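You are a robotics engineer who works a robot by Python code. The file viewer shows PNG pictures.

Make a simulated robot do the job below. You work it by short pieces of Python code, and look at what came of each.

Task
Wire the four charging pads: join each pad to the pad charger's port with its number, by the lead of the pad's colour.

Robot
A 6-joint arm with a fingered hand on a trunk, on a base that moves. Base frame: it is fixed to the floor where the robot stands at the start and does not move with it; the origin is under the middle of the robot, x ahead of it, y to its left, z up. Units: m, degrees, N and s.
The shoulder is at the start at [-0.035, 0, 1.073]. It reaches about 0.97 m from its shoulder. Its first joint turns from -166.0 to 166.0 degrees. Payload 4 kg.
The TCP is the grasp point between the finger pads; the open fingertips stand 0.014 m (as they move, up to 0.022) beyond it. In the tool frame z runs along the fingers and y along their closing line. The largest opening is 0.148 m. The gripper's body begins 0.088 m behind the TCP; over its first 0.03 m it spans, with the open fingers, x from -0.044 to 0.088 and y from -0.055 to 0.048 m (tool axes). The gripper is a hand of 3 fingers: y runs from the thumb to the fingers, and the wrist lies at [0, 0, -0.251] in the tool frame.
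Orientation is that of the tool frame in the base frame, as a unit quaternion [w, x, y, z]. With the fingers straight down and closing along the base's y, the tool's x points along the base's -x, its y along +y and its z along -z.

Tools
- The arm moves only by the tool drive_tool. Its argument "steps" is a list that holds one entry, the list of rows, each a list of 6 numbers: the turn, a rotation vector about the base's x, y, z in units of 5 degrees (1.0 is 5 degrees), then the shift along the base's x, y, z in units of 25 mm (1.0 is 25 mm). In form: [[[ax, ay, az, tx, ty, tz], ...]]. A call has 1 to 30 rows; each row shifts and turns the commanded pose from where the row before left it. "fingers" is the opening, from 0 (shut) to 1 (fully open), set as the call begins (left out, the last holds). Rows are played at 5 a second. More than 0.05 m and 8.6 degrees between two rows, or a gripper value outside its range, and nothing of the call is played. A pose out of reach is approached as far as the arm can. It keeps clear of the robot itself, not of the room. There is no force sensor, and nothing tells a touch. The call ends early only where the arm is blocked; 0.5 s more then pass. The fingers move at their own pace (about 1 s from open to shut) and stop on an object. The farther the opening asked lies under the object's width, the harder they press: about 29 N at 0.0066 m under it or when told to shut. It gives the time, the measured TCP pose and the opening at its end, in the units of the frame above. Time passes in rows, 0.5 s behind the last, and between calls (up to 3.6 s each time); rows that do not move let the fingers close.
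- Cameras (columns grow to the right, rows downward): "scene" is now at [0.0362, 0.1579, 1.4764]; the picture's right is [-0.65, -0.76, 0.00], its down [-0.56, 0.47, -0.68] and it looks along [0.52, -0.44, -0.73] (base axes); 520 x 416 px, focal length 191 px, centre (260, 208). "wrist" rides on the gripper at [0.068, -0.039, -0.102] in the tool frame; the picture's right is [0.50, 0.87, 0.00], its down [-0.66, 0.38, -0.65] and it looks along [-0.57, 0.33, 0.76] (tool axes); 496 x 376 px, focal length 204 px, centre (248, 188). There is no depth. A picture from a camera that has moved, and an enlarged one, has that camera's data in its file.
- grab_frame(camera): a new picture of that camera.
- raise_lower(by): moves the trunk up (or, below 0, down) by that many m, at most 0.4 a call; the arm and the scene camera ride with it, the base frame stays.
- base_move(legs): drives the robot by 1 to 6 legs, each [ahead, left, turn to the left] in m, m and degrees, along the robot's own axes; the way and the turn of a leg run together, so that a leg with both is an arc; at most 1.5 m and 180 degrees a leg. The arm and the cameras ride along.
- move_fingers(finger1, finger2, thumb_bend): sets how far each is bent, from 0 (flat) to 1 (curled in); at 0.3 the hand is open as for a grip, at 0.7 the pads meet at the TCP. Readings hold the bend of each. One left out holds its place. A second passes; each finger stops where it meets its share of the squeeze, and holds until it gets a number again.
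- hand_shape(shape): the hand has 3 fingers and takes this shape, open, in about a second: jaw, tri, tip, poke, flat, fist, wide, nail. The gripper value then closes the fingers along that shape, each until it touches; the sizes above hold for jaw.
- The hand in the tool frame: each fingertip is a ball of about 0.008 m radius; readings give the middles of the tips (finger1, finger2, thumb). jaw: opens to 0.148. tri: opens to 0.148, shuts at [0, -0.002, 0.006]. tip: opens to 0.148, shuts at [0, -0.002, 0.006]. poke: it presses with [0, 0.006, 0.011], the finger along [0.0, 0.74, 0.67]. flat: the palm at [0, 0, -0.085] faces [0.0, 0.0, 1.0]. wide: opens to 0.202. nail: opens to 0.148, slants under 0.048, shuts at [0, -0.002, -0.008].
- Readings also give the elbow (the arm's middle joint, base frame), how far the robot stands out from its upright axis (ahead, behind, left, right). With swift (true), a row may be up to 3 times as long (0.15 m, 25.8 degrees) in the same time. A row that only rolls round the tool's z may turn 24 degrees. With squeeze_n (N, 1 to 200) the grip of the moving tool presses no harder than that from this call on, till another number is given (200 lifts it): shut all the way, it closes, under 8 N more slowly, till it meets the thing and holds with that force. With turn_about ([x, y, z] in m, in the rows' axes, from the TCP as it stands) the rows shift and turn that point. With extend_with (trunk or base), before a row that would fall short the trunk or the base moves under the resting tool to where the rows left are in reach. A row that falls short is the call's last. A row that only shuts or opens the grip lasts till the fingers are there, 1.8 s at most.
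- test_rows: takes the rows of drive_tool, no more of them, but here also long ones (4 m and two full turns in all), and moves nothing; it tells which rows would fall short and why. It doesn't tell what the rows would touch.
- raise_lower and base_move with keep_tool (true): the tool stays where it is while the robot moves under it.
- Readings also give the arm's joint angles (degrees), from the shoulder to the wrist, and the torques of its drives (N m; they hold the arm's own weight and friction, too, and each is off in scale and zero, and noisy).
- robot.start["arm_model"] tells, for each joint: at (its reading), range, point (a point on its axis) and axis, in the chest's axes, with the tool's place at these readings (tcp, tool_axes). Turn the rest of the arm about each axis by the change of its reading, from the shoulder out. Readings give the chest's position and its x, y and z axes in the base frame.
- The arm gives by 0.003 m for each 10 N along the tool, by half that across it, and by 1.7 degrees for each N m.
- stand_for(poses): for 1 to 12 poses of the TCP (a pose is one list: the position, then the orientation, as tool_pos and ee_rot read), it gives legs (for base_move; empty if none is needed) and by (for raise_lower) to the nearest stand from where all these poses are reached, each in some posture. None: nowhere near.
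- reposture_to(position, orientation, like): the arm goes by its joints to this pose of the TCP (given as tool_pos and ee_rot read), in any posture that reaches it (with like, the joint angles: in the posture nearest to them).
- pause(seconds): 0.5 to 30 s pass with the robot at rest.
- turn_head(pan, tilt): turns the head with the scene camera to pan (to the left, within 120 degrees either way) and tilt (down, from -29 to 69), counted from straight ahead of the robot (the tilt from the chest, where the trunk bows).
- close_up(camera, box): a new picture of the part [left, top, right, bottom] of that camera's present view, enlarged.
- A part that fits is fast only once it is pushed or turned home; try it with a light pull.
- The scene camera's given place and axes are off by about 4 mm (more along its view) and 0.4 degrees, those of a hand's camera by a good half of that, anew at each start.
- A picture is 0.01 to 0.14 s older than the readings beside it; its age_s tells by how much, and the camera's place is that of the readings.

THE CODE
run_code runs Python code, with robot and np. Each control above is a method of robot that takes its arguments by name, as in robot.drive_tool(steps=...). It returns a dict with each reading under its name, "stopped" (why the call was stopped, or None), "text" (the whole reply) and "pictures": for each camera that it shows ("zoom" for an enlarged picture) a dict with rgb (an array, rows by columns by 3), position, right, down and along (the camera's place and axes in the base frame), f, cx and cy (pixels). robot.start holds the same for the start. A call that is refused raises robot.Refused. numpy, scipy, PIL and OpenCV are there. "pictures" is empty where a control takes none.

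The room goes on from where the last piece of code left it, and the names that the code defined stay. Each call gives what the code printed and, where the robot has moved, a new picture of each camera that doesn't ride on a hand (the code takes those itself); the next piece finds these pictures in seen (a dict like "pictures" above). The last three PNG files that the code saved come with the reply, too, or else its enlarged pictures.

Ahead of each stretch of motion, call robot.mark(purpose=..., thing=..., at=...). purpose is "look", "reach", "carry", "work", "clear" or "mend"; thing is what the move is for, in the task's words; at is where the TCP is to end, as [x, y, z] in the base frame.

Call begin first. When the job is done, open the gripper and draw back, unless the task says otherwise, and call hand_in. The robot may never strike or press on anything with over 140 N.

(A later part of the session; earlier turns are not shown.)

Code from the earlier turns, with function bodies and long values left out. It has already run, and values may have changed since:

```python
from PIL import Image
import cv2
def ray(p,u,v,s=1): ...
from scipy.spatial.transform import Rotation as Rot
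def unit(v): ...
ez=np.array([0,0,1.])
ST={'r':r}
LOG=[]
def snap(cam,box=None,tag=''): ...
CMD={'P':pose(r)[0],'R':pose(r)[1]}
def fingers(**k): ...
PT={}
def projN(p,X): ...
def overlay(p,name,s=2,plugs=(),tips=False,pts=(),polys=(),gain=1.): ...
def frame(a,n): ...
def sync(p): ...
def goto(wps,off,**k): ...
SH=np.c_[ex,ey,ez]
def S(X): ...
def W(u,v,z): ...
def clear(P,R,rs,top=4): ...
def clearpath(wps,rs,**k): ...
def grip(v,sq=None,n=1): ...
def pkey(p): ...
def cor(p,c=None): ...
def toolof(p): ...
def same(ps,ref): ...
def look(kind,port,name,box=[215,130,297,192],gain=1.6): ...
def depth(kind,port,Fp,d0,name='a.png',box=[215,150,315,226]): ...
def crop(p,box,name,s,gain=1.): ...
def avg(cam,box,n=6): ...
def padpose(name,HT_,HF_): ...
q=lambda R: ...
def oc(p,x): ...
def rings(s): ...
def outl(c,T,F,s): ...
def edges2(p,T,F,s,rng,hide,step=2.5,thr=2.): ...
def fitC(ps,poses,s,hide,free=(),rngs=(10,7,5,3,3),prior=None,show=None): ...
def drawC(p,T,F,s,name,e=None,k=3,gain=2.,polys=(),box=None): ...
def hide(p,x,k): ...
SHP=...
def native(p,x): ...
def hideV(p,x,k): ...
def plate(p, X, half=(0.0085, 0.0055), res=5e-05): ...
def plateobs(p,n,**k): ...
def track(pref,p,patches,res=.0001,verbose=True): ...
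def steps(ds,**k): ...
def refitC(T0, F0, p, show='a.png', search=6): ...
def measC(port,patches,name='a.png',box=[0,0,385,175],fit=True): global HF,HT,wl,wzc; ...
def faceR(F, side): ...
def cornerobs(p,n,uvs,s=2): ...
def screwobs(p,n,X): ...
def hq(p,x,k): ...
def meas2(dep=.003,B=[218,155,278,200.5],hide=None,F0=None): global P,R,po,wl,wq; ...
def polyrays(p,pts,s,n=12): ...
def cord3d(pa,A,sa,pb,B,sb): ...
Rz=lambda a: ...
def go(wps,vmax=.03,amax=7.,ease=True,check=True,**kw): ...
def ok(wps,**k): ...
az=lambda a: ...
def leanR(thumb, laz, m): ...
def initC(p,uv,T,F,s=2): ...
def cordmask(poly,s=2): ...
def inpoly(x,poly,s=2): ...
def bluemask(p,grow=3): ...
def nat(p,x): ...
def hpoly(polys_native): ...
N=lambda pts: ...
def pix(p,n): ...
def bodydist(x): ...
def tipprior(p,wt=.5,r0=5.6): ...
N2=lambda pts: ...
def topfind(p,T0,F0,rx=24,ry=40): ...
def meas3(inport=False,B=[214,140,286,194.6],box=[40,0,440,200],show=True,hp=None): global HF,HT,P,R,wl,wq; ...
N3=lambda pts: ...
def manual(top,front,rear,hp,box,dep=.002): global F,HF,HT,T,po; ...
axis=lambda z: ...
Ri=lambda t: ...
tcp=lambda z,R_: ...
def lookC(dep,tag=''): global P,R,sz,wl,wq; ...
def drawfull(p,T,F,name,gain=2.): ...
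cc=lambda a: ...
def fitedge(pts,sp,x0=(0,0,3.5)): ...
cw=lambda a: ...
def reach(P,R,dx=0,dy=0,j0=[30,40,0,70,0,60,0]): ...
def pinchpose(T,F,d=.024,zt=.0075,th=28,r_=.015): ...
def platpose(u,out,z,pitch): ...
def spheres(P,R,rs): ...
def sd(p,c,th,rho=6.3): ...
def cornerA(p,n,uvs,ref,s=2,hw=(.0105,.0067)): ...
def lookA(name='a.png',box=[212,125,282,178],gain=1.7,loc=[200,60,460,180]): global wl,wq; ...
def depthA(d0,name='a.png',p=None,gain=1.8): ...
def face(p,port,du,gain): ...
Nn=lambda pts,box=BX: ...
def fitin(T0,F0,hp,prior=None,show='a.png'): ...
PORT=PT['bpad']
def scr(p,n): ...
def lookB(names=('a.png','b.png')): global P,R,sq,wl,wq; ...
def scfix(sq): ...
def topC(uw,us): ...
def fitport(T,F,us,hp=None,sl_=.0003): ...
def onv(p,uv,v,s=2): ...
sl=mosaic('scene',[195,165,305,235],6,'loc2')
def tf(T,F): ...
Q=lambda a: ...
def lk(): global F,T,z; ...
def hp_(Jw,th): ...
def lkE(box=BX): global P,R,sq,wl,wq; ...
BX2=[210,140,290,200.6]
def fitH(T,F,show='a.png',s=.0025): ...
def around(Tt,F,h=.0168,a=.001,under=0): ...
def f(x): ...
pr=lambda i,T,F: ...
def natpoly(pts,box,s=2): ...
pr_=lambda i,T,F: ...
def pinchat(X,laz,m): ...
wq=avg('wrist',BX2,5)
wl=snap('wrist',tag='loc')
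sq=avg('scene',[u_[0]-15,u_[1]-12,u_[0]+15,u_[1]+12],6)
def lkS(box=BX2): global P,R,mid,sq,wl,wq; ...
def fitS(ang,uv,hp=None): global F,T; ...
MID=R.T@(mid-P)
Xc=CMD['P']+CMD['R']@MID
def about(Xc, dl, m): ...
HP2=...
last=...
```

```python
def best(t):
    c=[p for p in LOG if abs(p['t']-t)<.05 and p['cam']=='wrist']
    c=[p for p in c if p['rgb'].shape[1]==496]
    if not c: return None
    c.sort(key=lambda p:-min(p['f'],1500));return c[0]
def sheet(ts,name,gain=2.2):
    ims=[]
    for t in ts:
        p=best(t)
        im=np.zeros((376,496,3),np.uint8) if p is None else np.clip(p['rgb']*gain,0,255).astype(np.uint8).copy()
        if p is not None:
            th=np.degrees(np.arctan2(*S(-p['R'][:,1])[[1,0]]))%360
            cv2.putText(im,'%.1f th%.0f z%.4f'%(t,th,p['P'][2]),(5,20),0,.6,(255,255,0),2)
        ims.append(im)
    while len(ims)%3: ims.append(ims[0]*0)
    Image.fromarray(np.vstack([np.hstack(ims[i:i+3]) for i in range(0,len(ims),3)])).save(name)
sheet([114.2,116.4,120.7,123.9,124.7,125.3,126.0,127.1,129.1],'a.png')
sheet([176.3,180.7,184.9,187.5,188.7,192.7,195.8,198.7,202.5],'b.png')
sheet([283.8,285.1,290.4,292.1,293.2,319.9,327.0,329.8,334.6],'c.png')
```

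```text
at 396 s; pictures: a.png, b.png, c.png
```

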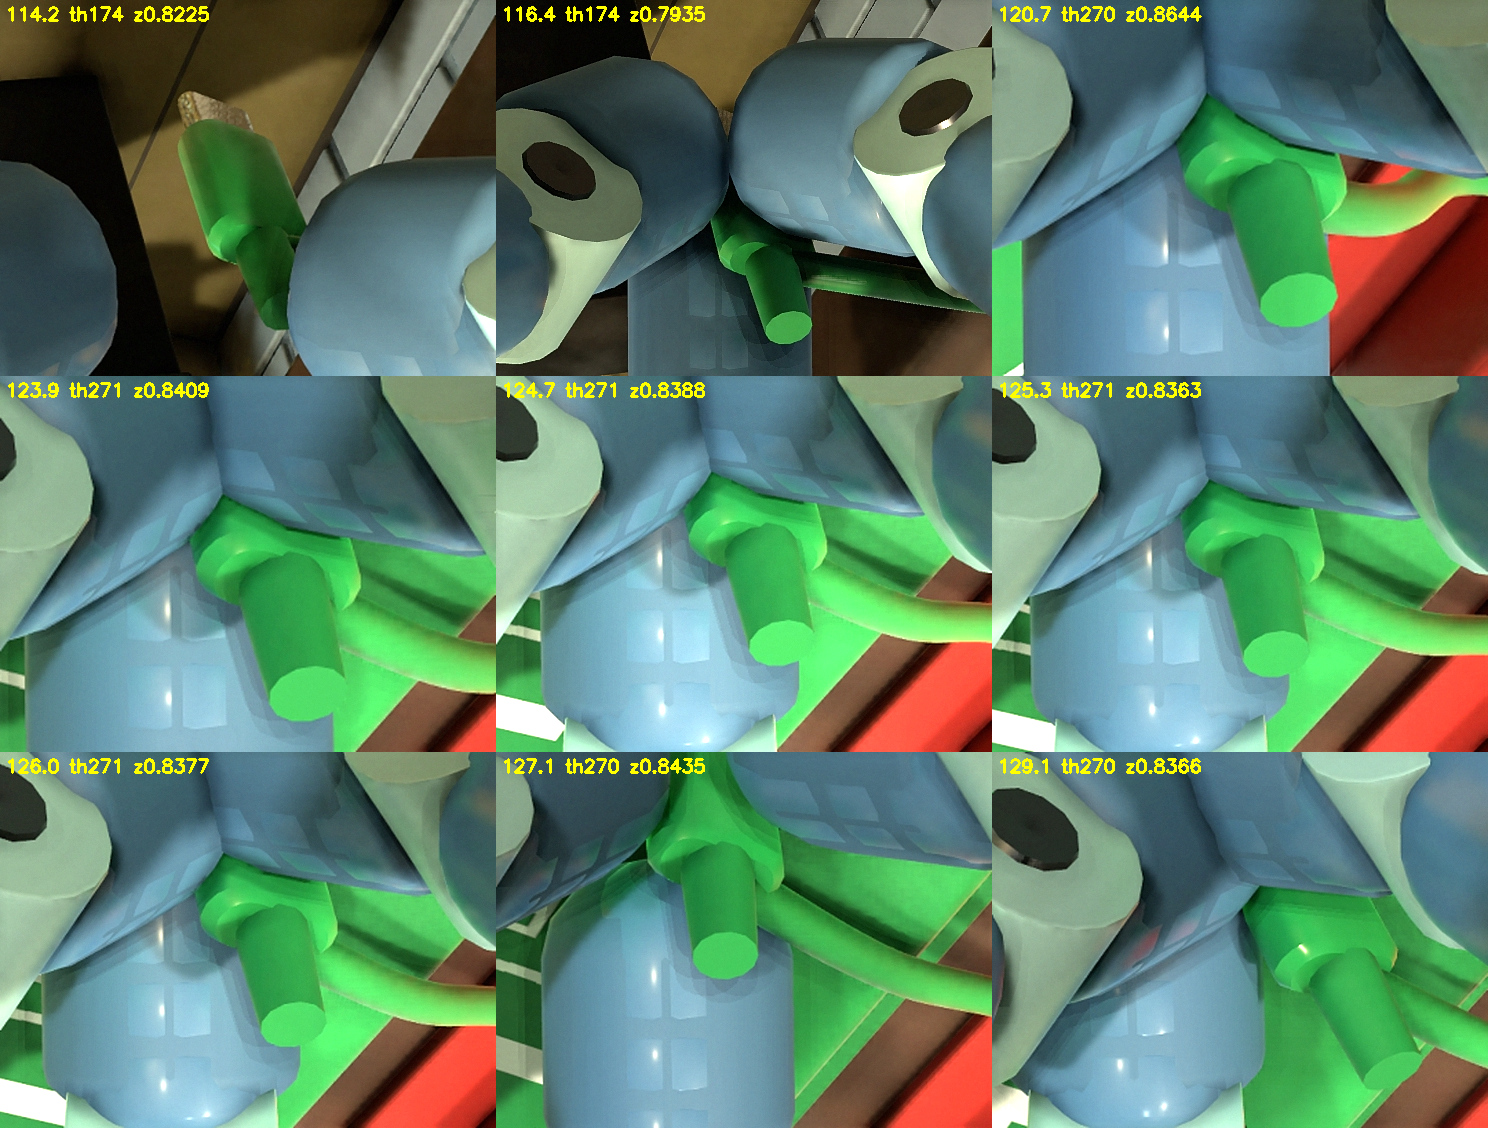

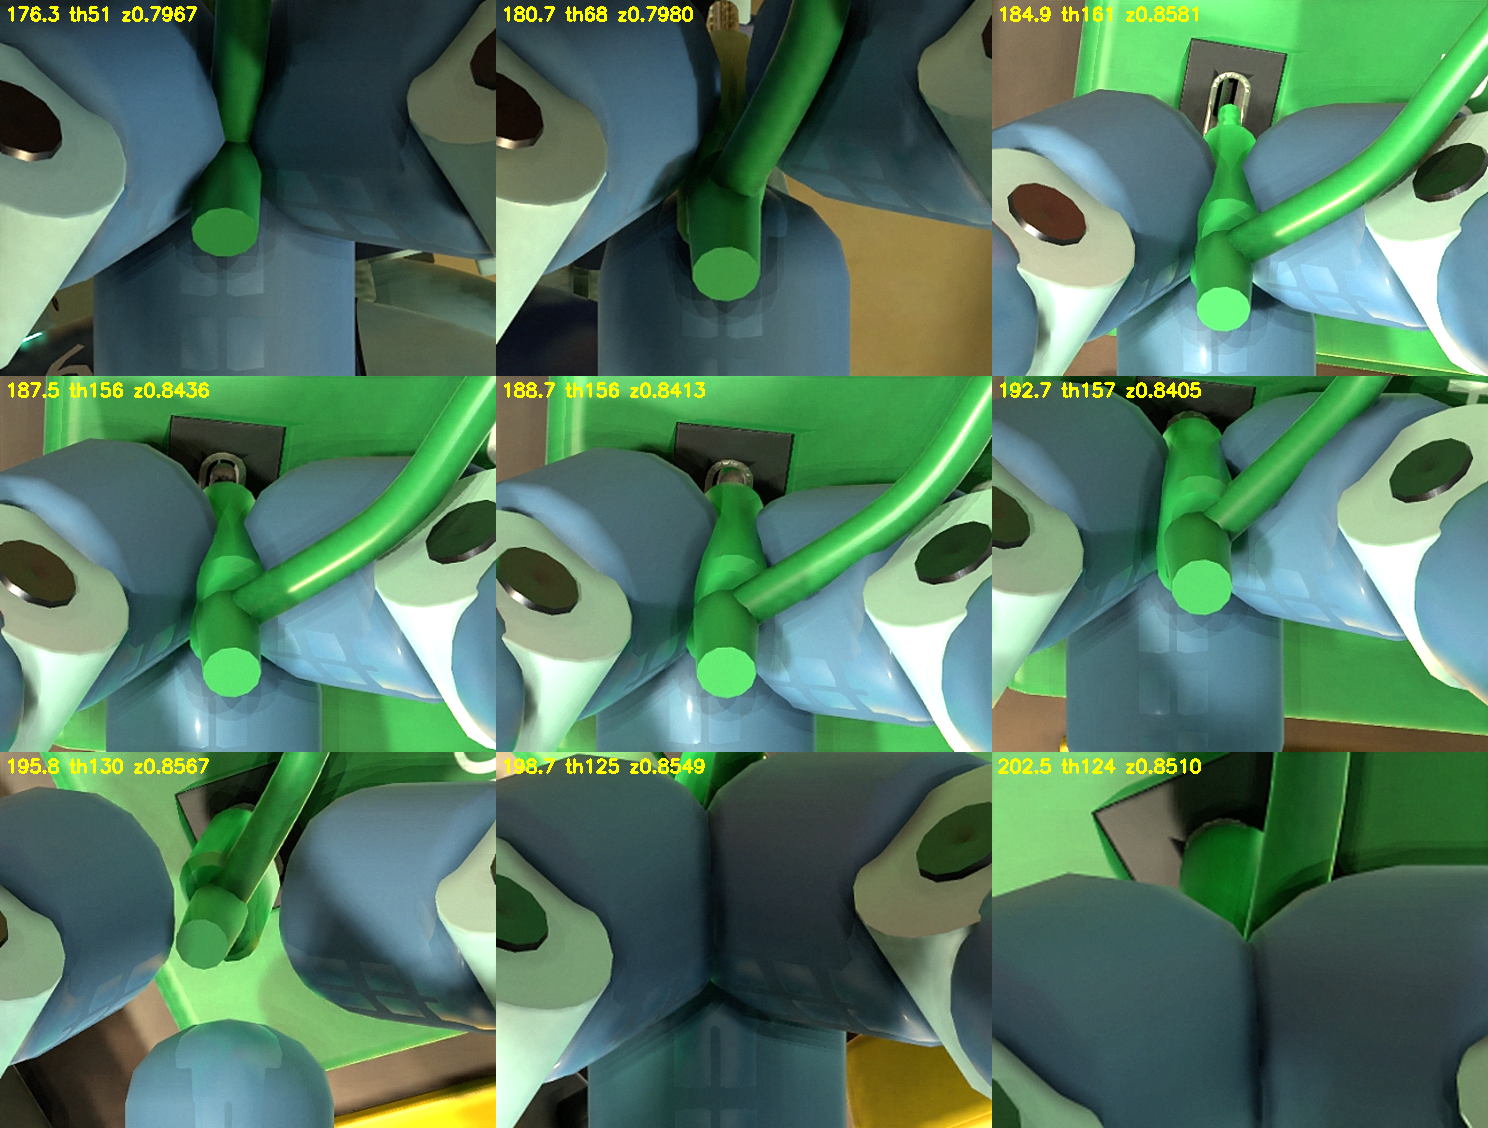

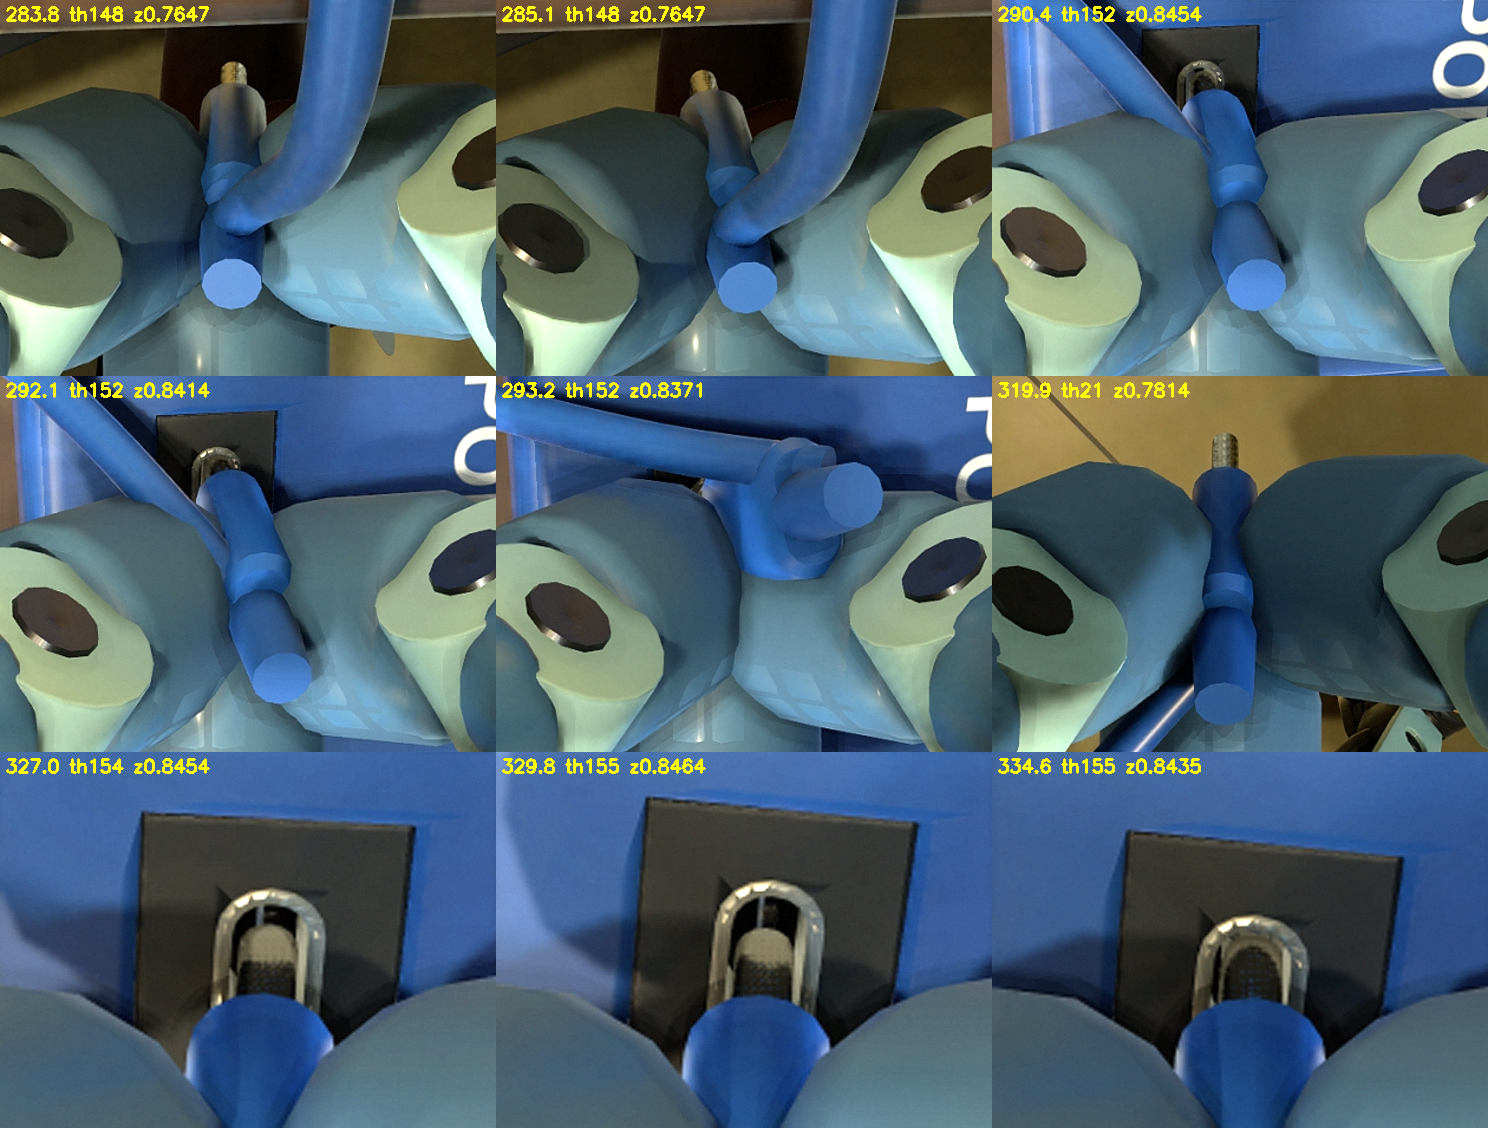

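```python
def pinchth(X,th,laz=0,m=0):
    Rg=leanR(th,laz,m);return X-Rg@MID,Rg
off=sync(wl)
wps=[pinchth(W(.61,-.399,.845),112,235,9),pinchth(W(.52,-.375,.87),80,200,5),pinchth(W(.43,-.28,.855),45),pinchth(W(.39,-.18,.81),15)]
print(clearpath(wps,[.011,.058,.011],vmax=.03,amax=7),ok(wps,vmax=.03,amax=7))
for w_ in wps: print(reach(*w_),np.linalg.norm(w_[0]-PT['p2']-ez*.025).round(3))
for th in (330,320):
  for u_ in (.40,.39,.38):
    Rg=leanR(th,0,0);Pg=W(u_,-.17,.775);print(th,u_,reach(Pg,Rg,j0=[20,20,0,120,0,40,150]),clear(Pg,Rg,[.0176]*3,2))
```

```text
[(np.float64(7.1), 'tip0', 'shelf', 0), (np.float64(24.3), 'tip0', 'shelf', 1), (np.float64(27.7), 'dj2', 'shelf', 16)] every row is in reach
([46.0, 43.0, 0.0, 79.0, 20.0, 53.0, 18.0], np.float64(0.0)) 0.257
([48.0, 28.0, 0.0, 104.0, 18.0, 40.0, 47.0], np.float64(0.0)) 0.276
([42.0, 17.0, 0.0, 128.0, 14.0, 29.0, 89.0], np.float64(0.0)) 0.284
([29.0, 16.0, 0.0, 143.0, 21.0, 13.0, 123.0], np.float64(0.0)) 0.301
330 0.4 ([27.0, 25.0, 0.0, 140.0, 35.0, 8.0, 157.0], np.float64(0.0)) [(np.float64(-5.7), 'l2', 'shelf'), (np.float64(-1.3), 'dj2', 'shelf')]
330 0.39 ([27.0, 24.0, 0.0, 142.0, 41.0, 7.0, 150.0], np.float64(0.0)) [(np.float64(3.9), 'l2', 'shelf'), (np.float64(6.5), 'mj2', 'shelf')]
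330 0.38 ([28.0, 24.0, 0.0, 144.0, 50.0, 6.0, 140.0], np.float64(0.0)) [(np.float64(12.5), 'mj2', 'shelf'), (np.float64(13.8), 'l2', 'shelf')]
320 0.4 ([27.0, 25.0, 0.0, 140.0, 35.0, 8.0, 167.0], np.float64(0.0)) [(np.float64(-2.1), 'l2', 'shelf'), (np.float64(1.8), 'dj2', 'shelf')]
320 0.39 ([27.0, 24.0, 0.0, 142.0, 41.0, 7.0, 160.0], np.float64(0.0)) [(np.float64(7.7), 'l2', 'shelf'), (np.float64(8.8), 'mj2', 'shelf')]
320 0.38 ([28.0, 24.0, 0.0, 144.0, 50.0, 6.0, 150.0], np.float64(0.0)) [(np.float64(15.9), 'mj2', 'shelf'), (np.float64(17.6), 'l2', 'shelf')]
at 396 s; pictures: scene
```

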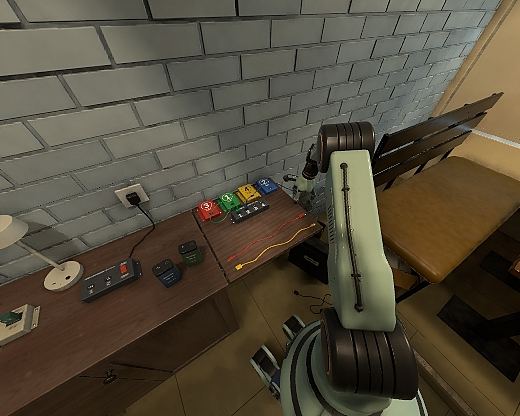

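```python
for v_ in (-.22,-.26,-.30):
  for th in (20,330):
    Rg=leanR(th,0,0);Pg=W(.39,v_,.775);print(v_,th,reach(Pg,Rg,j0=[20,20,0,120,0,40,150]),clear(Pg,Rg,[.0176]*3,1))
wps=[pinchth(W(.61,-.399,.845),112,235,9),pinchth(W(.53,-.385,.865),85,200,5),pinchth(W(.44,-.33,.85),60),pinchth(W(.39,-.26,.805),35)]
print(clearpath(wps,[.011,.058,.011],vmax=.03,amax=7),ok(wps,vmax=.03,amax=7))
for w_ in wps: print(reach(*w_),np.linalg.norm(w_[0]-PT['p2']-ez*.025).round(3))
```

```text
-0.22 20 ([35.0, 26.0, 0.0, 138.0, 36.0, 10.0, 97.0], np.float64(0.0)) [(np.float64(1.1), 'l2', 'shelf')]
-0.22 330 ([35.0, 26.0, 0.0, 138.0, 36.0, 10.0, 147.0], np.float64(0.0)) [(np.float64(3.9), 'l2', 'shelf')]
-0.26 20 ([41.0, 28.0, 0.0, 135.0, 32.0, 12.0, 96.0], np.float64(0.0)) [(np.float64(1.1), 'l2', 'shelf')]
-0.26 330 ([41.0, 28.0, 0.0, 135.0, 32.0, 12.0, 146.0], np.float64(0.0)) [(np.float64(3.9), 'l2', 'shelf')]
-0.3 20 ([46.0, 29.0, 0.0, 130.0, 28.0, 15.0, 95.0], np.float64(0.0)) [(np.float64(1.1), 'l2', 'shelf')]
-0.3 330 ([46.0, 29.0, 0.0, 130.0, 28.0, 15.0, 145.0], np.float64(0.0)) [(np.float64(3.9), 'l2', 'shelf')]
[(np.float64(7.1), 'tip0', 'shelf', 0), (np.float64(24.8), 'tip0', 'shelf', 1), (np.float64(27.9), 'dj2', 'shelf', 13)] every row is in reach
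([46.0, 43.0, 0.0, 79.0, 20.0, 53.0, 18.0], np.float64(0.0)) 0.257
([48.0, 30.0, 0.0, 101.0, 18.0, 41.0, 42.0], np.float64(0.0)) 0.278
([47.0, 22.0, 0.0, 121.0, 14.0, 32.0, 69.0], np.float64(0.0)) 0.301
([42.0, 21.0, 0.0, 136.0, 23.0, 17.0, 89.0], np.float64(0.0)) 0.318
at 396 s; pictures: scene
```

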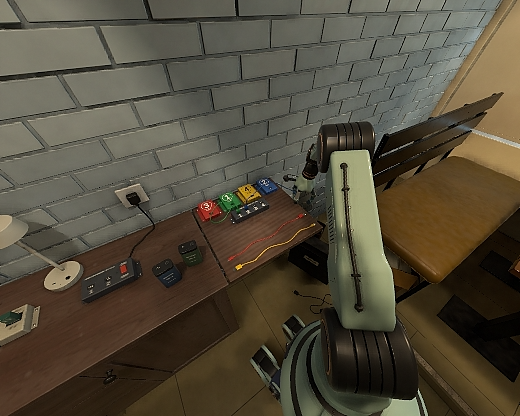

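```python
robot.mark(purpose='mend',thing='blue lead, small plug',at=wps[-1][0].tolist())
goto(wps,off,vmax=.03,amax=7)
for i in range(3): snap('wrist');LOG.pop()
wl=snap('wrist',tag='loc');P,R=toolof(wl);overlay(wl,'a.png',2,gain=1.8)
s1=avg('scene',[215,165,345,269],4);overlay(s1,'b.png',2,gain=1.8)
```

```text
rows 13 t 399.1 pos [ 0.3473 -0.3074  0.81  ] err mm [-0.4 -1.8 -0.7] deg [-0.03  0.25 -0.11] j [42.0, 21.2, 0.0, 135.8, 22.2, 17.4, 89.9] tq [1.65, -13.64, 0.13, -3.5, 0.03, -0.13, -0.02] bend [0.68, 0.43, 0.69] tips [[0.0097, 0.0055, 0.0069], [-0.0505, 0.029, 0.007], [0.0005, -0.01, 0.006]]
at 400 s; pictures: scene, a.png, b.png
```

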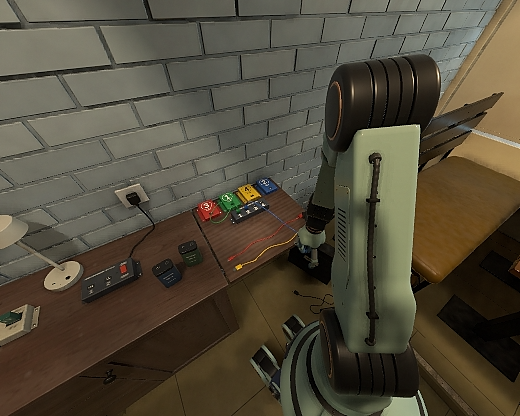

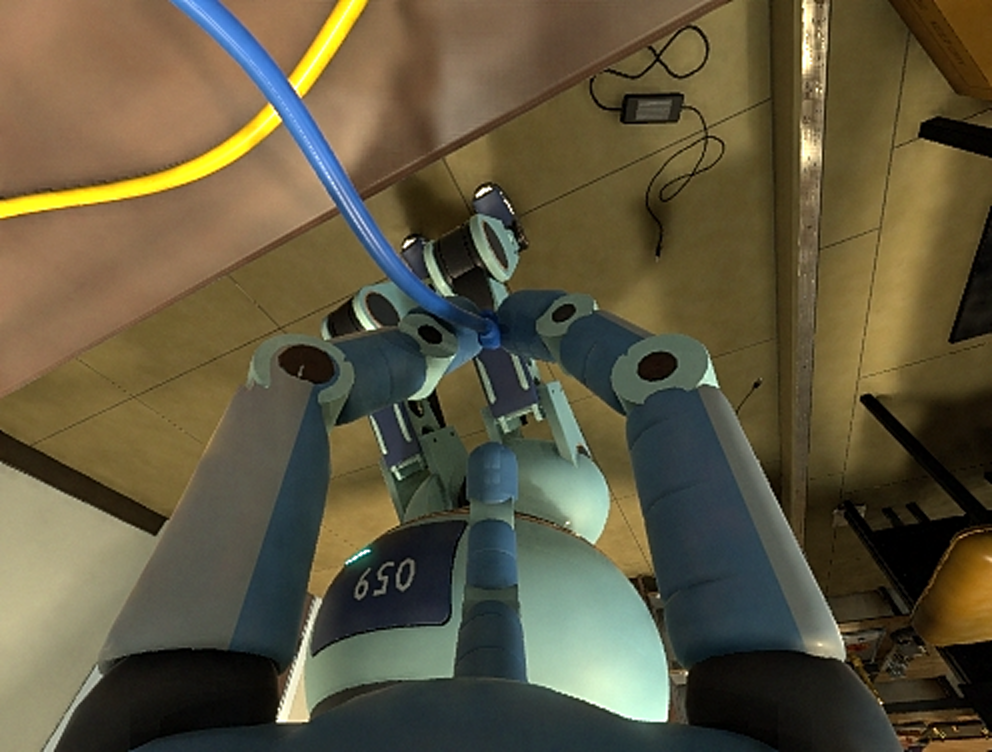

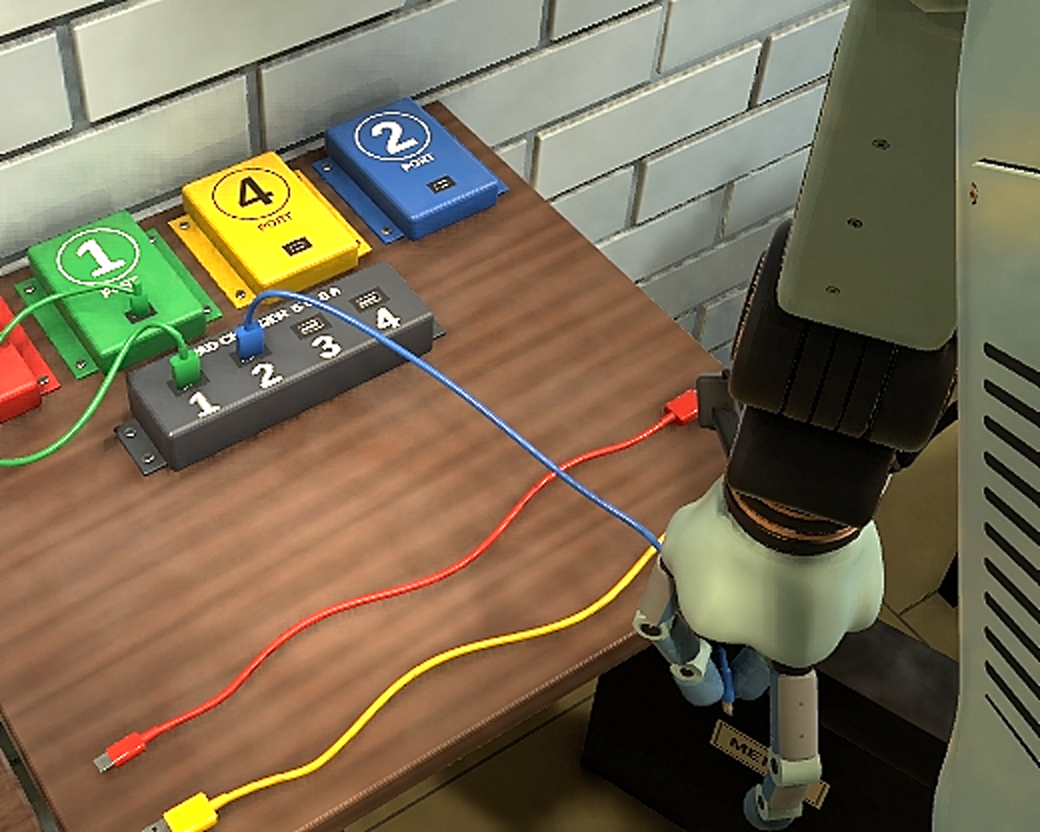

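```python
w_=pinchth(W(.382,-.262,.788),32);print(clear(*w_,[.019,.019,.019],2))
goto([w_],off,vmax=.008)
grip(.15,10,6)
for i in range(3): snap('wrist');LOG.pop()
wl=snap('wrist',tag='loc');P,R=toolof(wl);overlay(wl,'a.png',2,gain=1.8)
s1=avg('scene',[285,235,325,267],4);overlay(s1,'b.png',2,gain=1.8)
```

```text
[(np.float64(21.7), 'dj2', 'shelf'), (np.float64(24.1), 'l2', 'shelf')]
rows 3 t 402.1 pos [ 0.3405 -0.3075  0.7923] err mm [ 0.8 -1.2 -1.4] deg [ 0.08  0.18 -0.1 ] j [42.6, 23.8, 0.0, 136.5, 27.0, 14.7, 87.4] tq [1.71, -13.14, 0.2, -3.01, 0.06, -0.17, 0.03] bend [0.68, 0.43, 0.69] tips [[0.0097, 0.0055, 0.0069], [-0.0505, 0.029, 0.007], [0.0005, -0.01, 0.006]]
None t 403.7 pos [0.3406, -0.3074, 0.7925] width 0.0127 bend [0.69, 0.63, 0.69] tips [[0.0077, 0.0056, 0.0058], [-0.0205, 0.0106, 0.0035], [-0.0004, -0.0085, 0.0043]] tq [2.57, -13.12, 0.27, -2.68, -0.01, -0.08, -0.02]
at 404 s; pictures: scene, a.png, b.png
```

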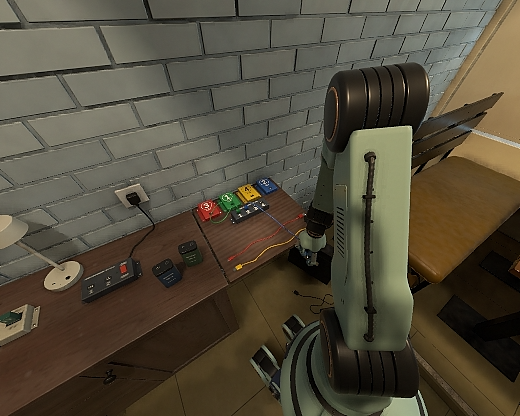

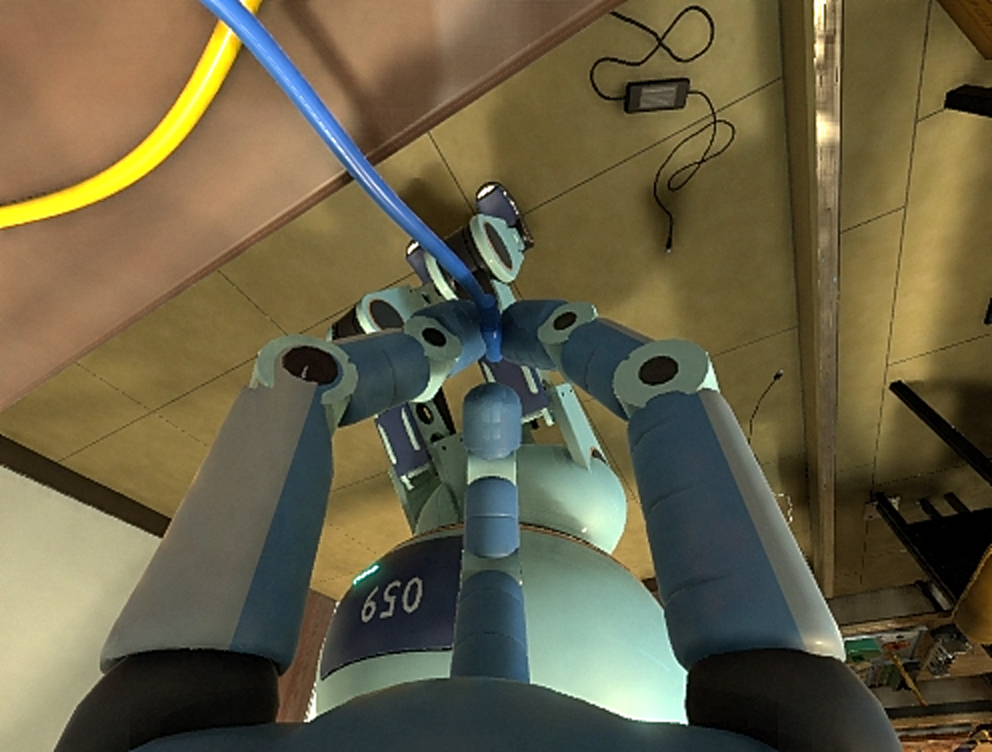

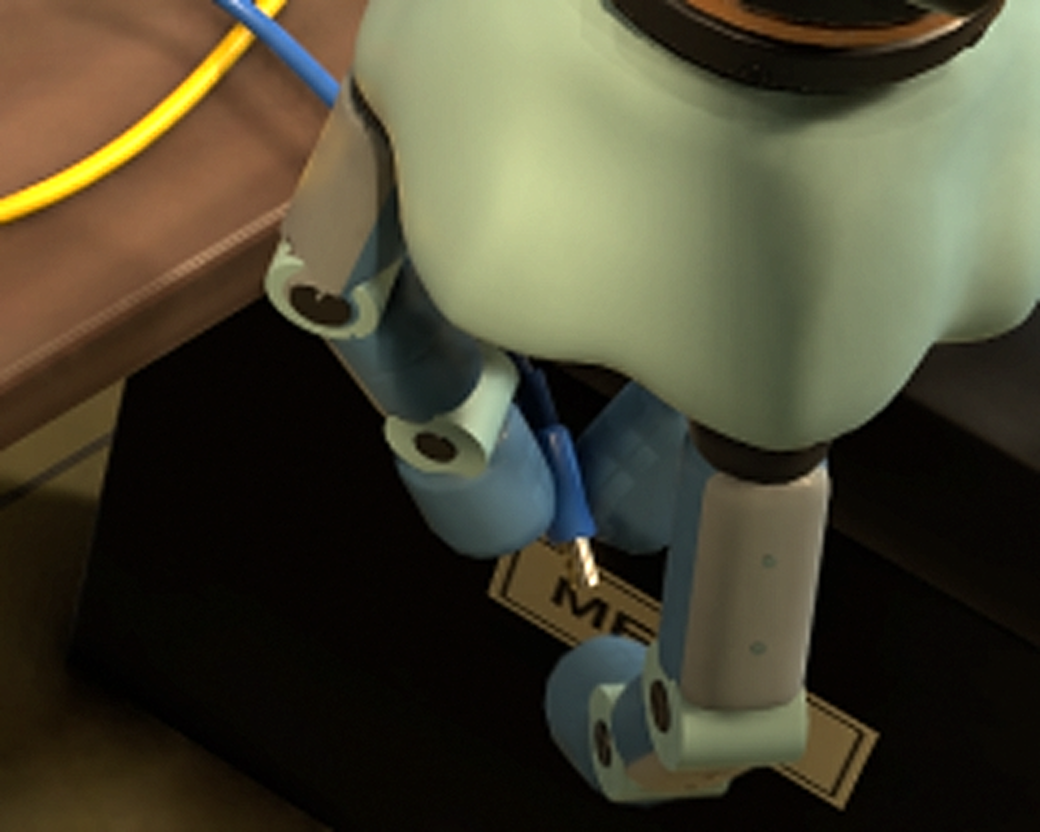

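```python
fingers(finger1=.63,finger2=.63,thumb_bend=.63)
r=robot.pause(seconds=1.5);ST['r']=r
def lkF(box=BX2,zs=(10,8)):
    global wq,wl,sq,P,R
    for i in range(3): snap('wrist');LOG.pop()
    wq=avg('wrist',box,5);wl=snap('wrist',tag='loc');same([wq],wl);P,R=toolof(wl)
    u_=projN(cor(sl),P+R@[0,0,.012])/6+[195,165];sq=avg('scene',[u_[0]-zs[0],u_[1]-zs[1],u_[0]+zs[0],u_[1]+zs[1]],6);same([sq],sl)
    overlay(wq,'a.png',2,gain=2.2);overlay(sq,'b.png',2,gain=2.2);overlay(wl,'c.png',2,gain=1.8);print('tcp',S(P))
lkF([200,120,300,195.8],(15,12))
```

```text
None t 409.1 pos [0.3405, -0.3074, 0.7924] bend [0.64, 0.63, 0.63] tips [[0.0174, 0.0089, 0.0075], [-0.0181, 0.0099, 0.0062], [0.0004, -0.0212, 0.0062]]
tcp [ 0.3785 -0.2589  0.7932]
at 411 s; pictures: scene, a.png, b.png, c.png
```

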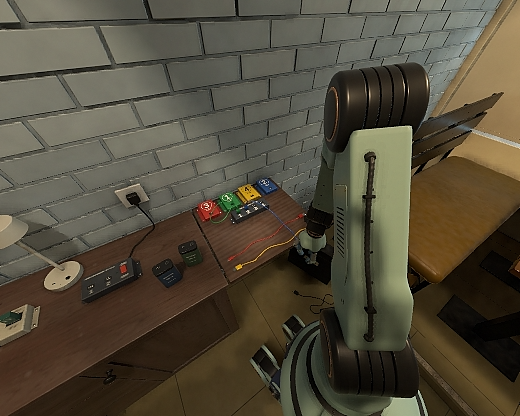

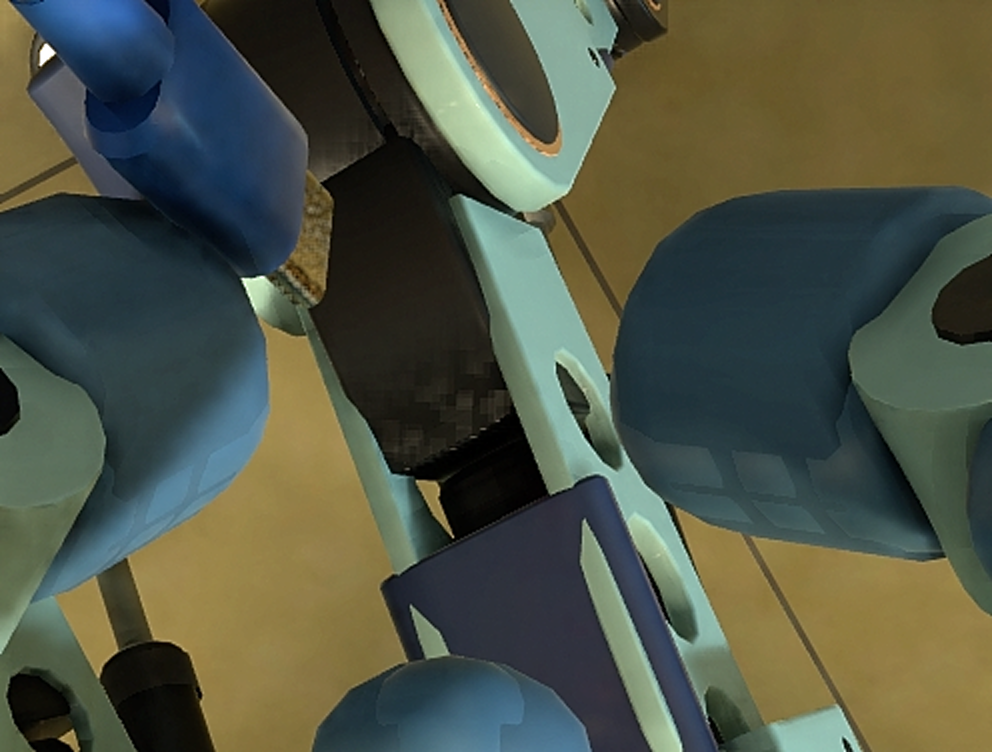

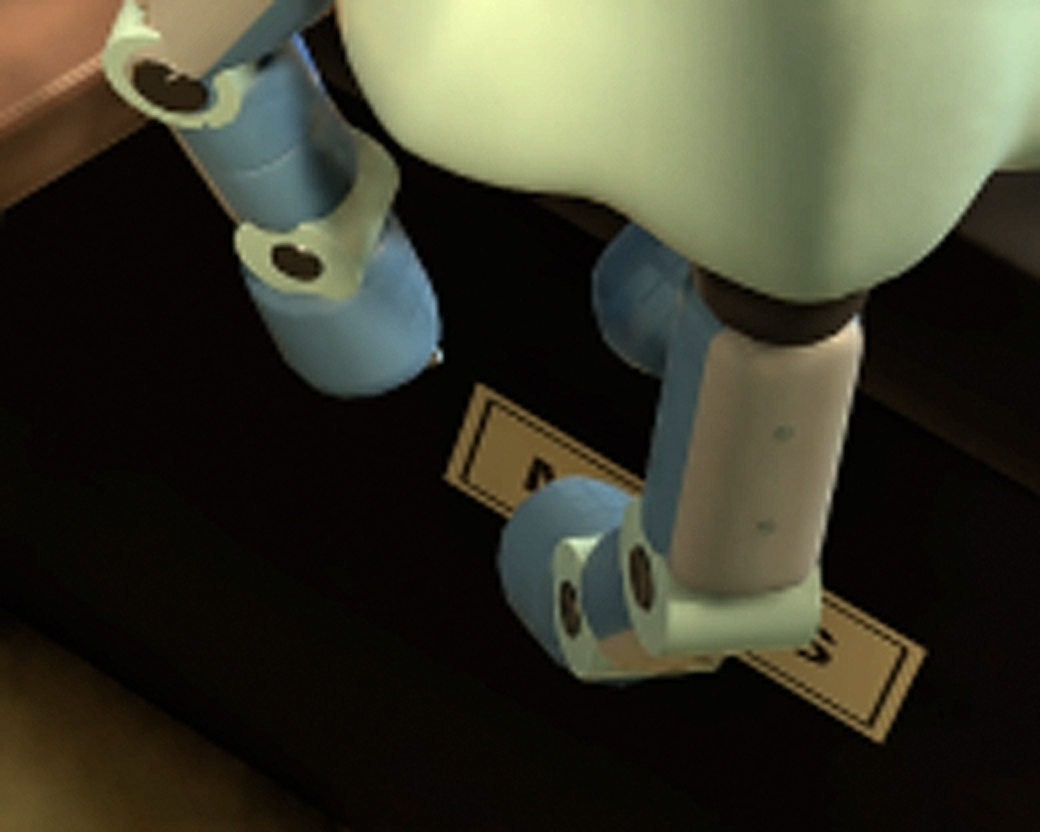

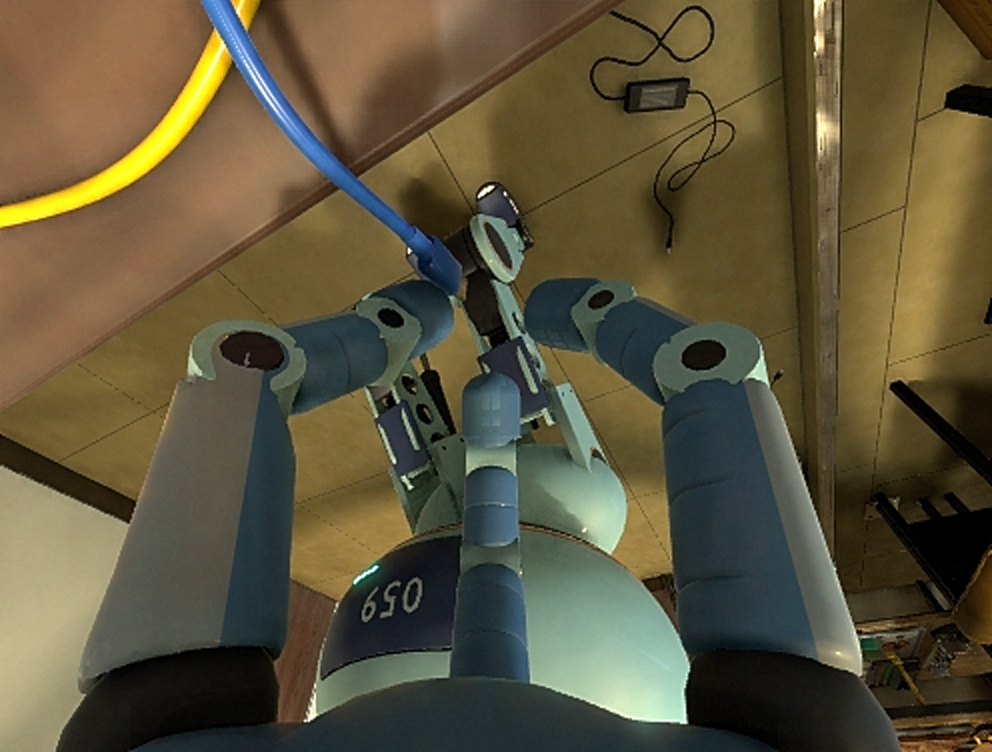

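```python
go([(CMD['P']+az(160)*.016+ez*.002,CMD['R']),(CMD['P']+az(160)*.016+ez*.03,leanR(20,0,0))],vmax=.012,amax=5)
r=robot.pause(seconds=2);ST['r']=r
lkF([180,60,320,166],(15,12))
```

```text
rows 4 t 411.8 pos [ 0.3253 -0.3001  0.8236] err mm [-0.3 -1.2 -0.1] deg [ 0.04  0.41 -0.  ] j [43.7, 17.3, 0.0, 139.9, 22.2, 17.3, 103.0] tq [1.79, -12.47, 0.2, -3.09, 0.07, -0.21, 0.0] bend [0.63, 0.63, 0.63] tips [[0.0185, 0.0102, 0.006], [-0.0181, 0.0099, 0.0062], [0.0004, -0.0217, 0.006]]
tcp [ 0.3625 -0.2533  0.8229]
at 414 s; pictures: scene, a.png, b.png, c.png
```

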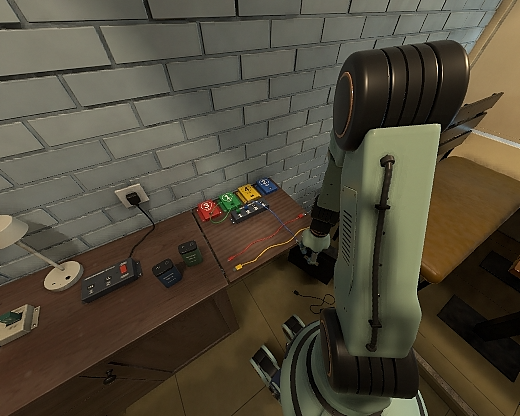

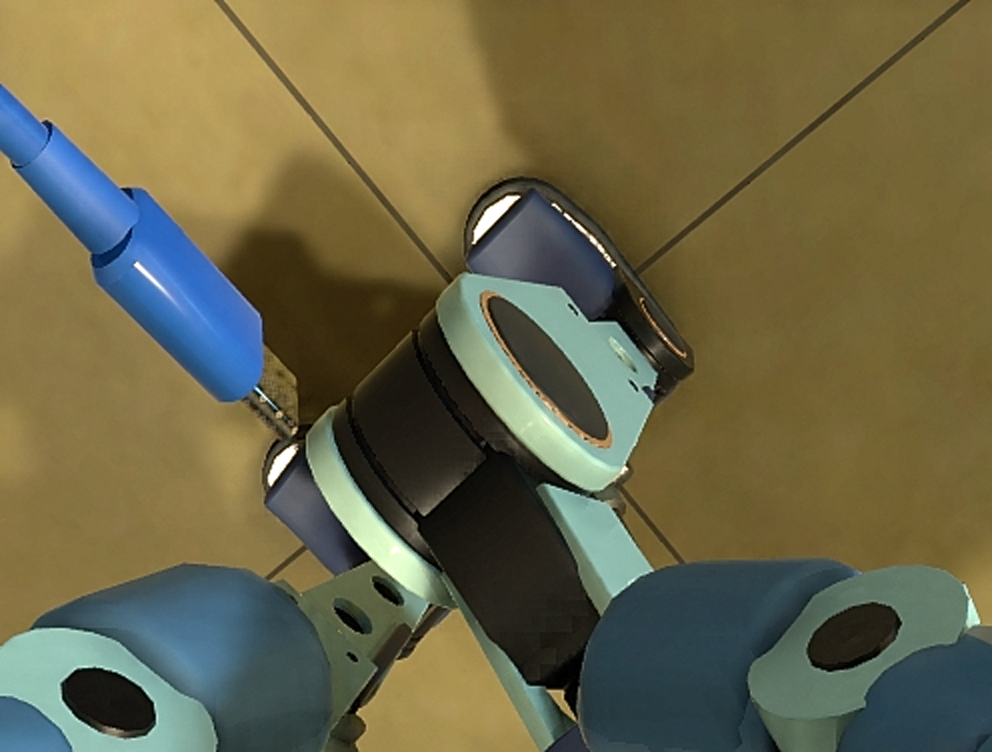

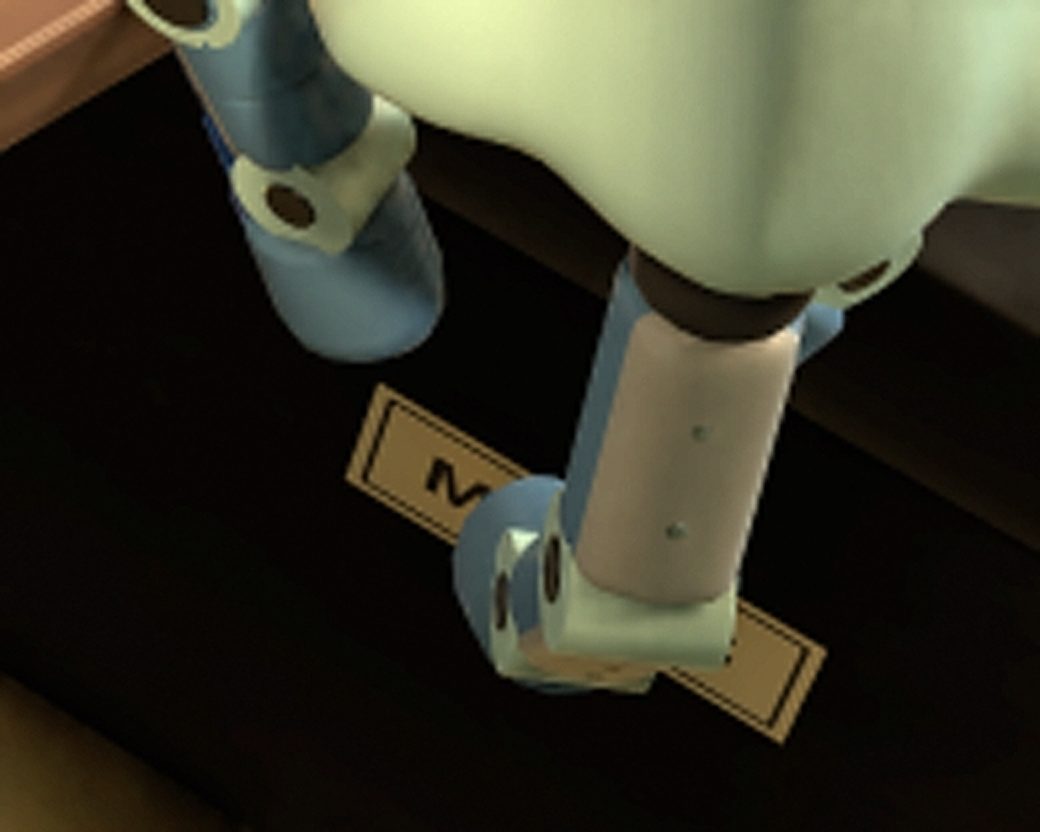

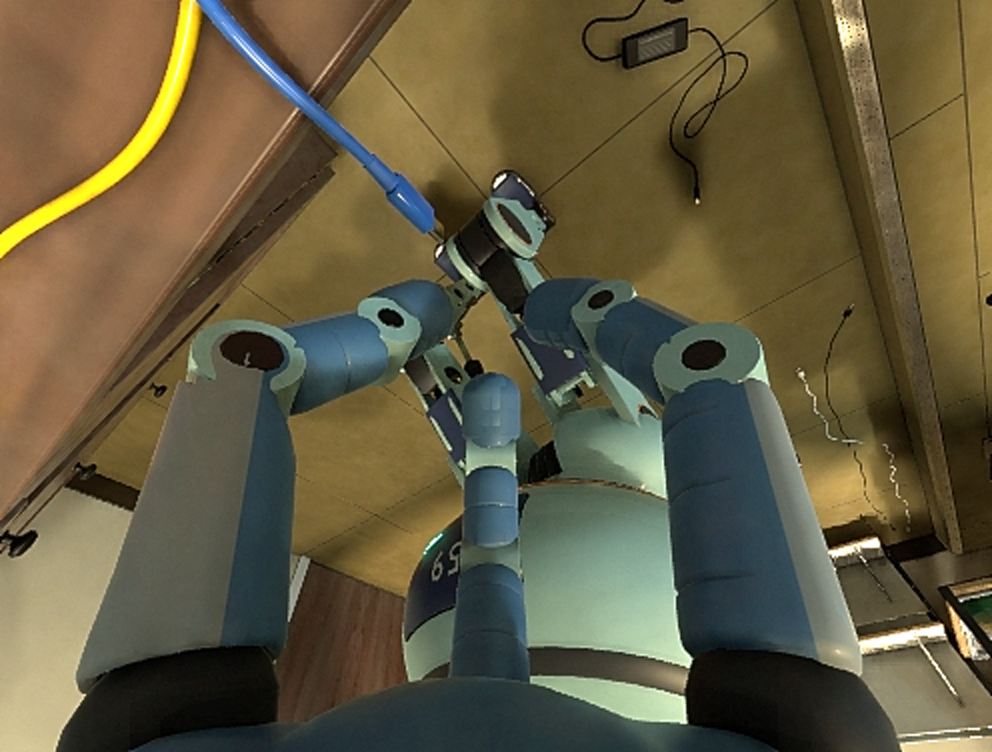

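```python
wq=avg('wrist',[170,70,240,123],6);same([wq],wl);overlay(wq,'a.png',2,gain=2)
```

```text
at 414 s; pictures: a.png
```

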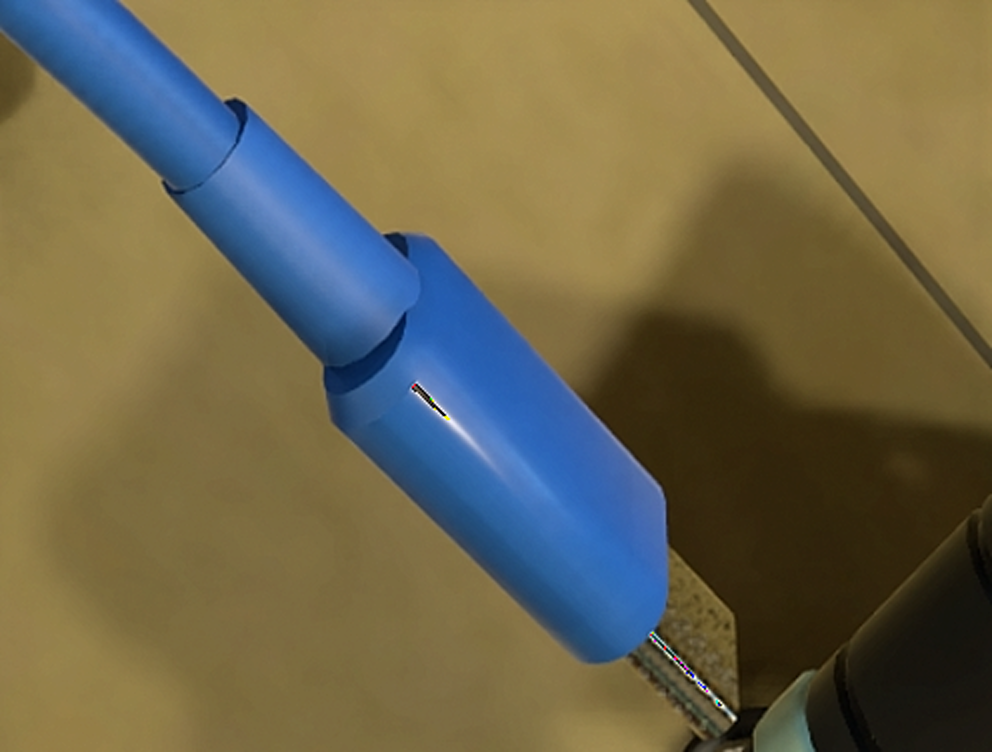

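```python
c_=cor(wq)
def guess(p,uv_top,uv_tip,dist,s=2):
    # two guesses for the axis from the relief's top and the tip in the picture
    c_=cor(p);o,d1=ray(c_,*uv_top,s);o,d2=ray(c_,*uv_tip,s);X=o+d1*dist;L=.0327
    b=d2@(X-o);q=b*b-dist*dist+L*L
    if q<0: q=0
    T_=o+d2*(b+np.sqrt(q));return T_,unit(T_-X)
res_=[]
T0,a0=guess(wq,(205,143),(722,700),.105);print(S(T0),S(a0))
for roll in (0,45,90,135):
    n0=Rot.from_rotvec(a0*np.radians(roll)).as_matrix()@unit(np.cross(a0,ez))
    (po,),_=fitC([wq],[(T0,frame(a0,n0))],SHP,lambda p,x,k:np.zeros(len(x),bool),rngs=(20,14,10,7,5,3),show=['r%d.png'%roll]);res_.append(po);print(roll,S(po[0]),(SH.T@po[1]).round(2).tolist())
ims=[Image.open('r%d.png'%k).resize((500,500)) for k in (0,45,90,135)];Image.fromarray(np.vstack([np.hstack([np.array(i) for i in ims[:2]]),np.hstack([np.array(i) for i in ims[2:]])])).save('a.png')
```

```text
[ 0.3946 -0.2614  0.8055] [-0.8213  0.2047 -0.5325]
med res 0.28 n 439 {}
0 [ 0.3907 -0.2545  0.7845] [[-0.32, 0.15, -0.93], [0.15, 0.98, 0.11], [0.93, -0.11, -0.34]]
med res 0.3 n 439 {}
45 [ 0.3907 -0.2545  0.7845] [[-0.32, 0.15, -0.93], [0.15, 0.98, 0.11], [0.93, -0.11, -0.34]]
med res 0.44 n 378 {}
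90 [ 0.3879 -0.2551  0.7867] [[0.02, 0.02, -1.0], [0.76, -0.65, 0.0], [-0.65, -0.76, -0.03]]
med res 0.37 n 373 {}
135 [ 0.3887 -0.2559  0.7891] [[0.15, 0.08, -0.99], [0.71, -0.7, 0.05], [-0.69, -0.71, -0.16]]
at 414 s; pictures: r90.png, r135.png, a.png
```

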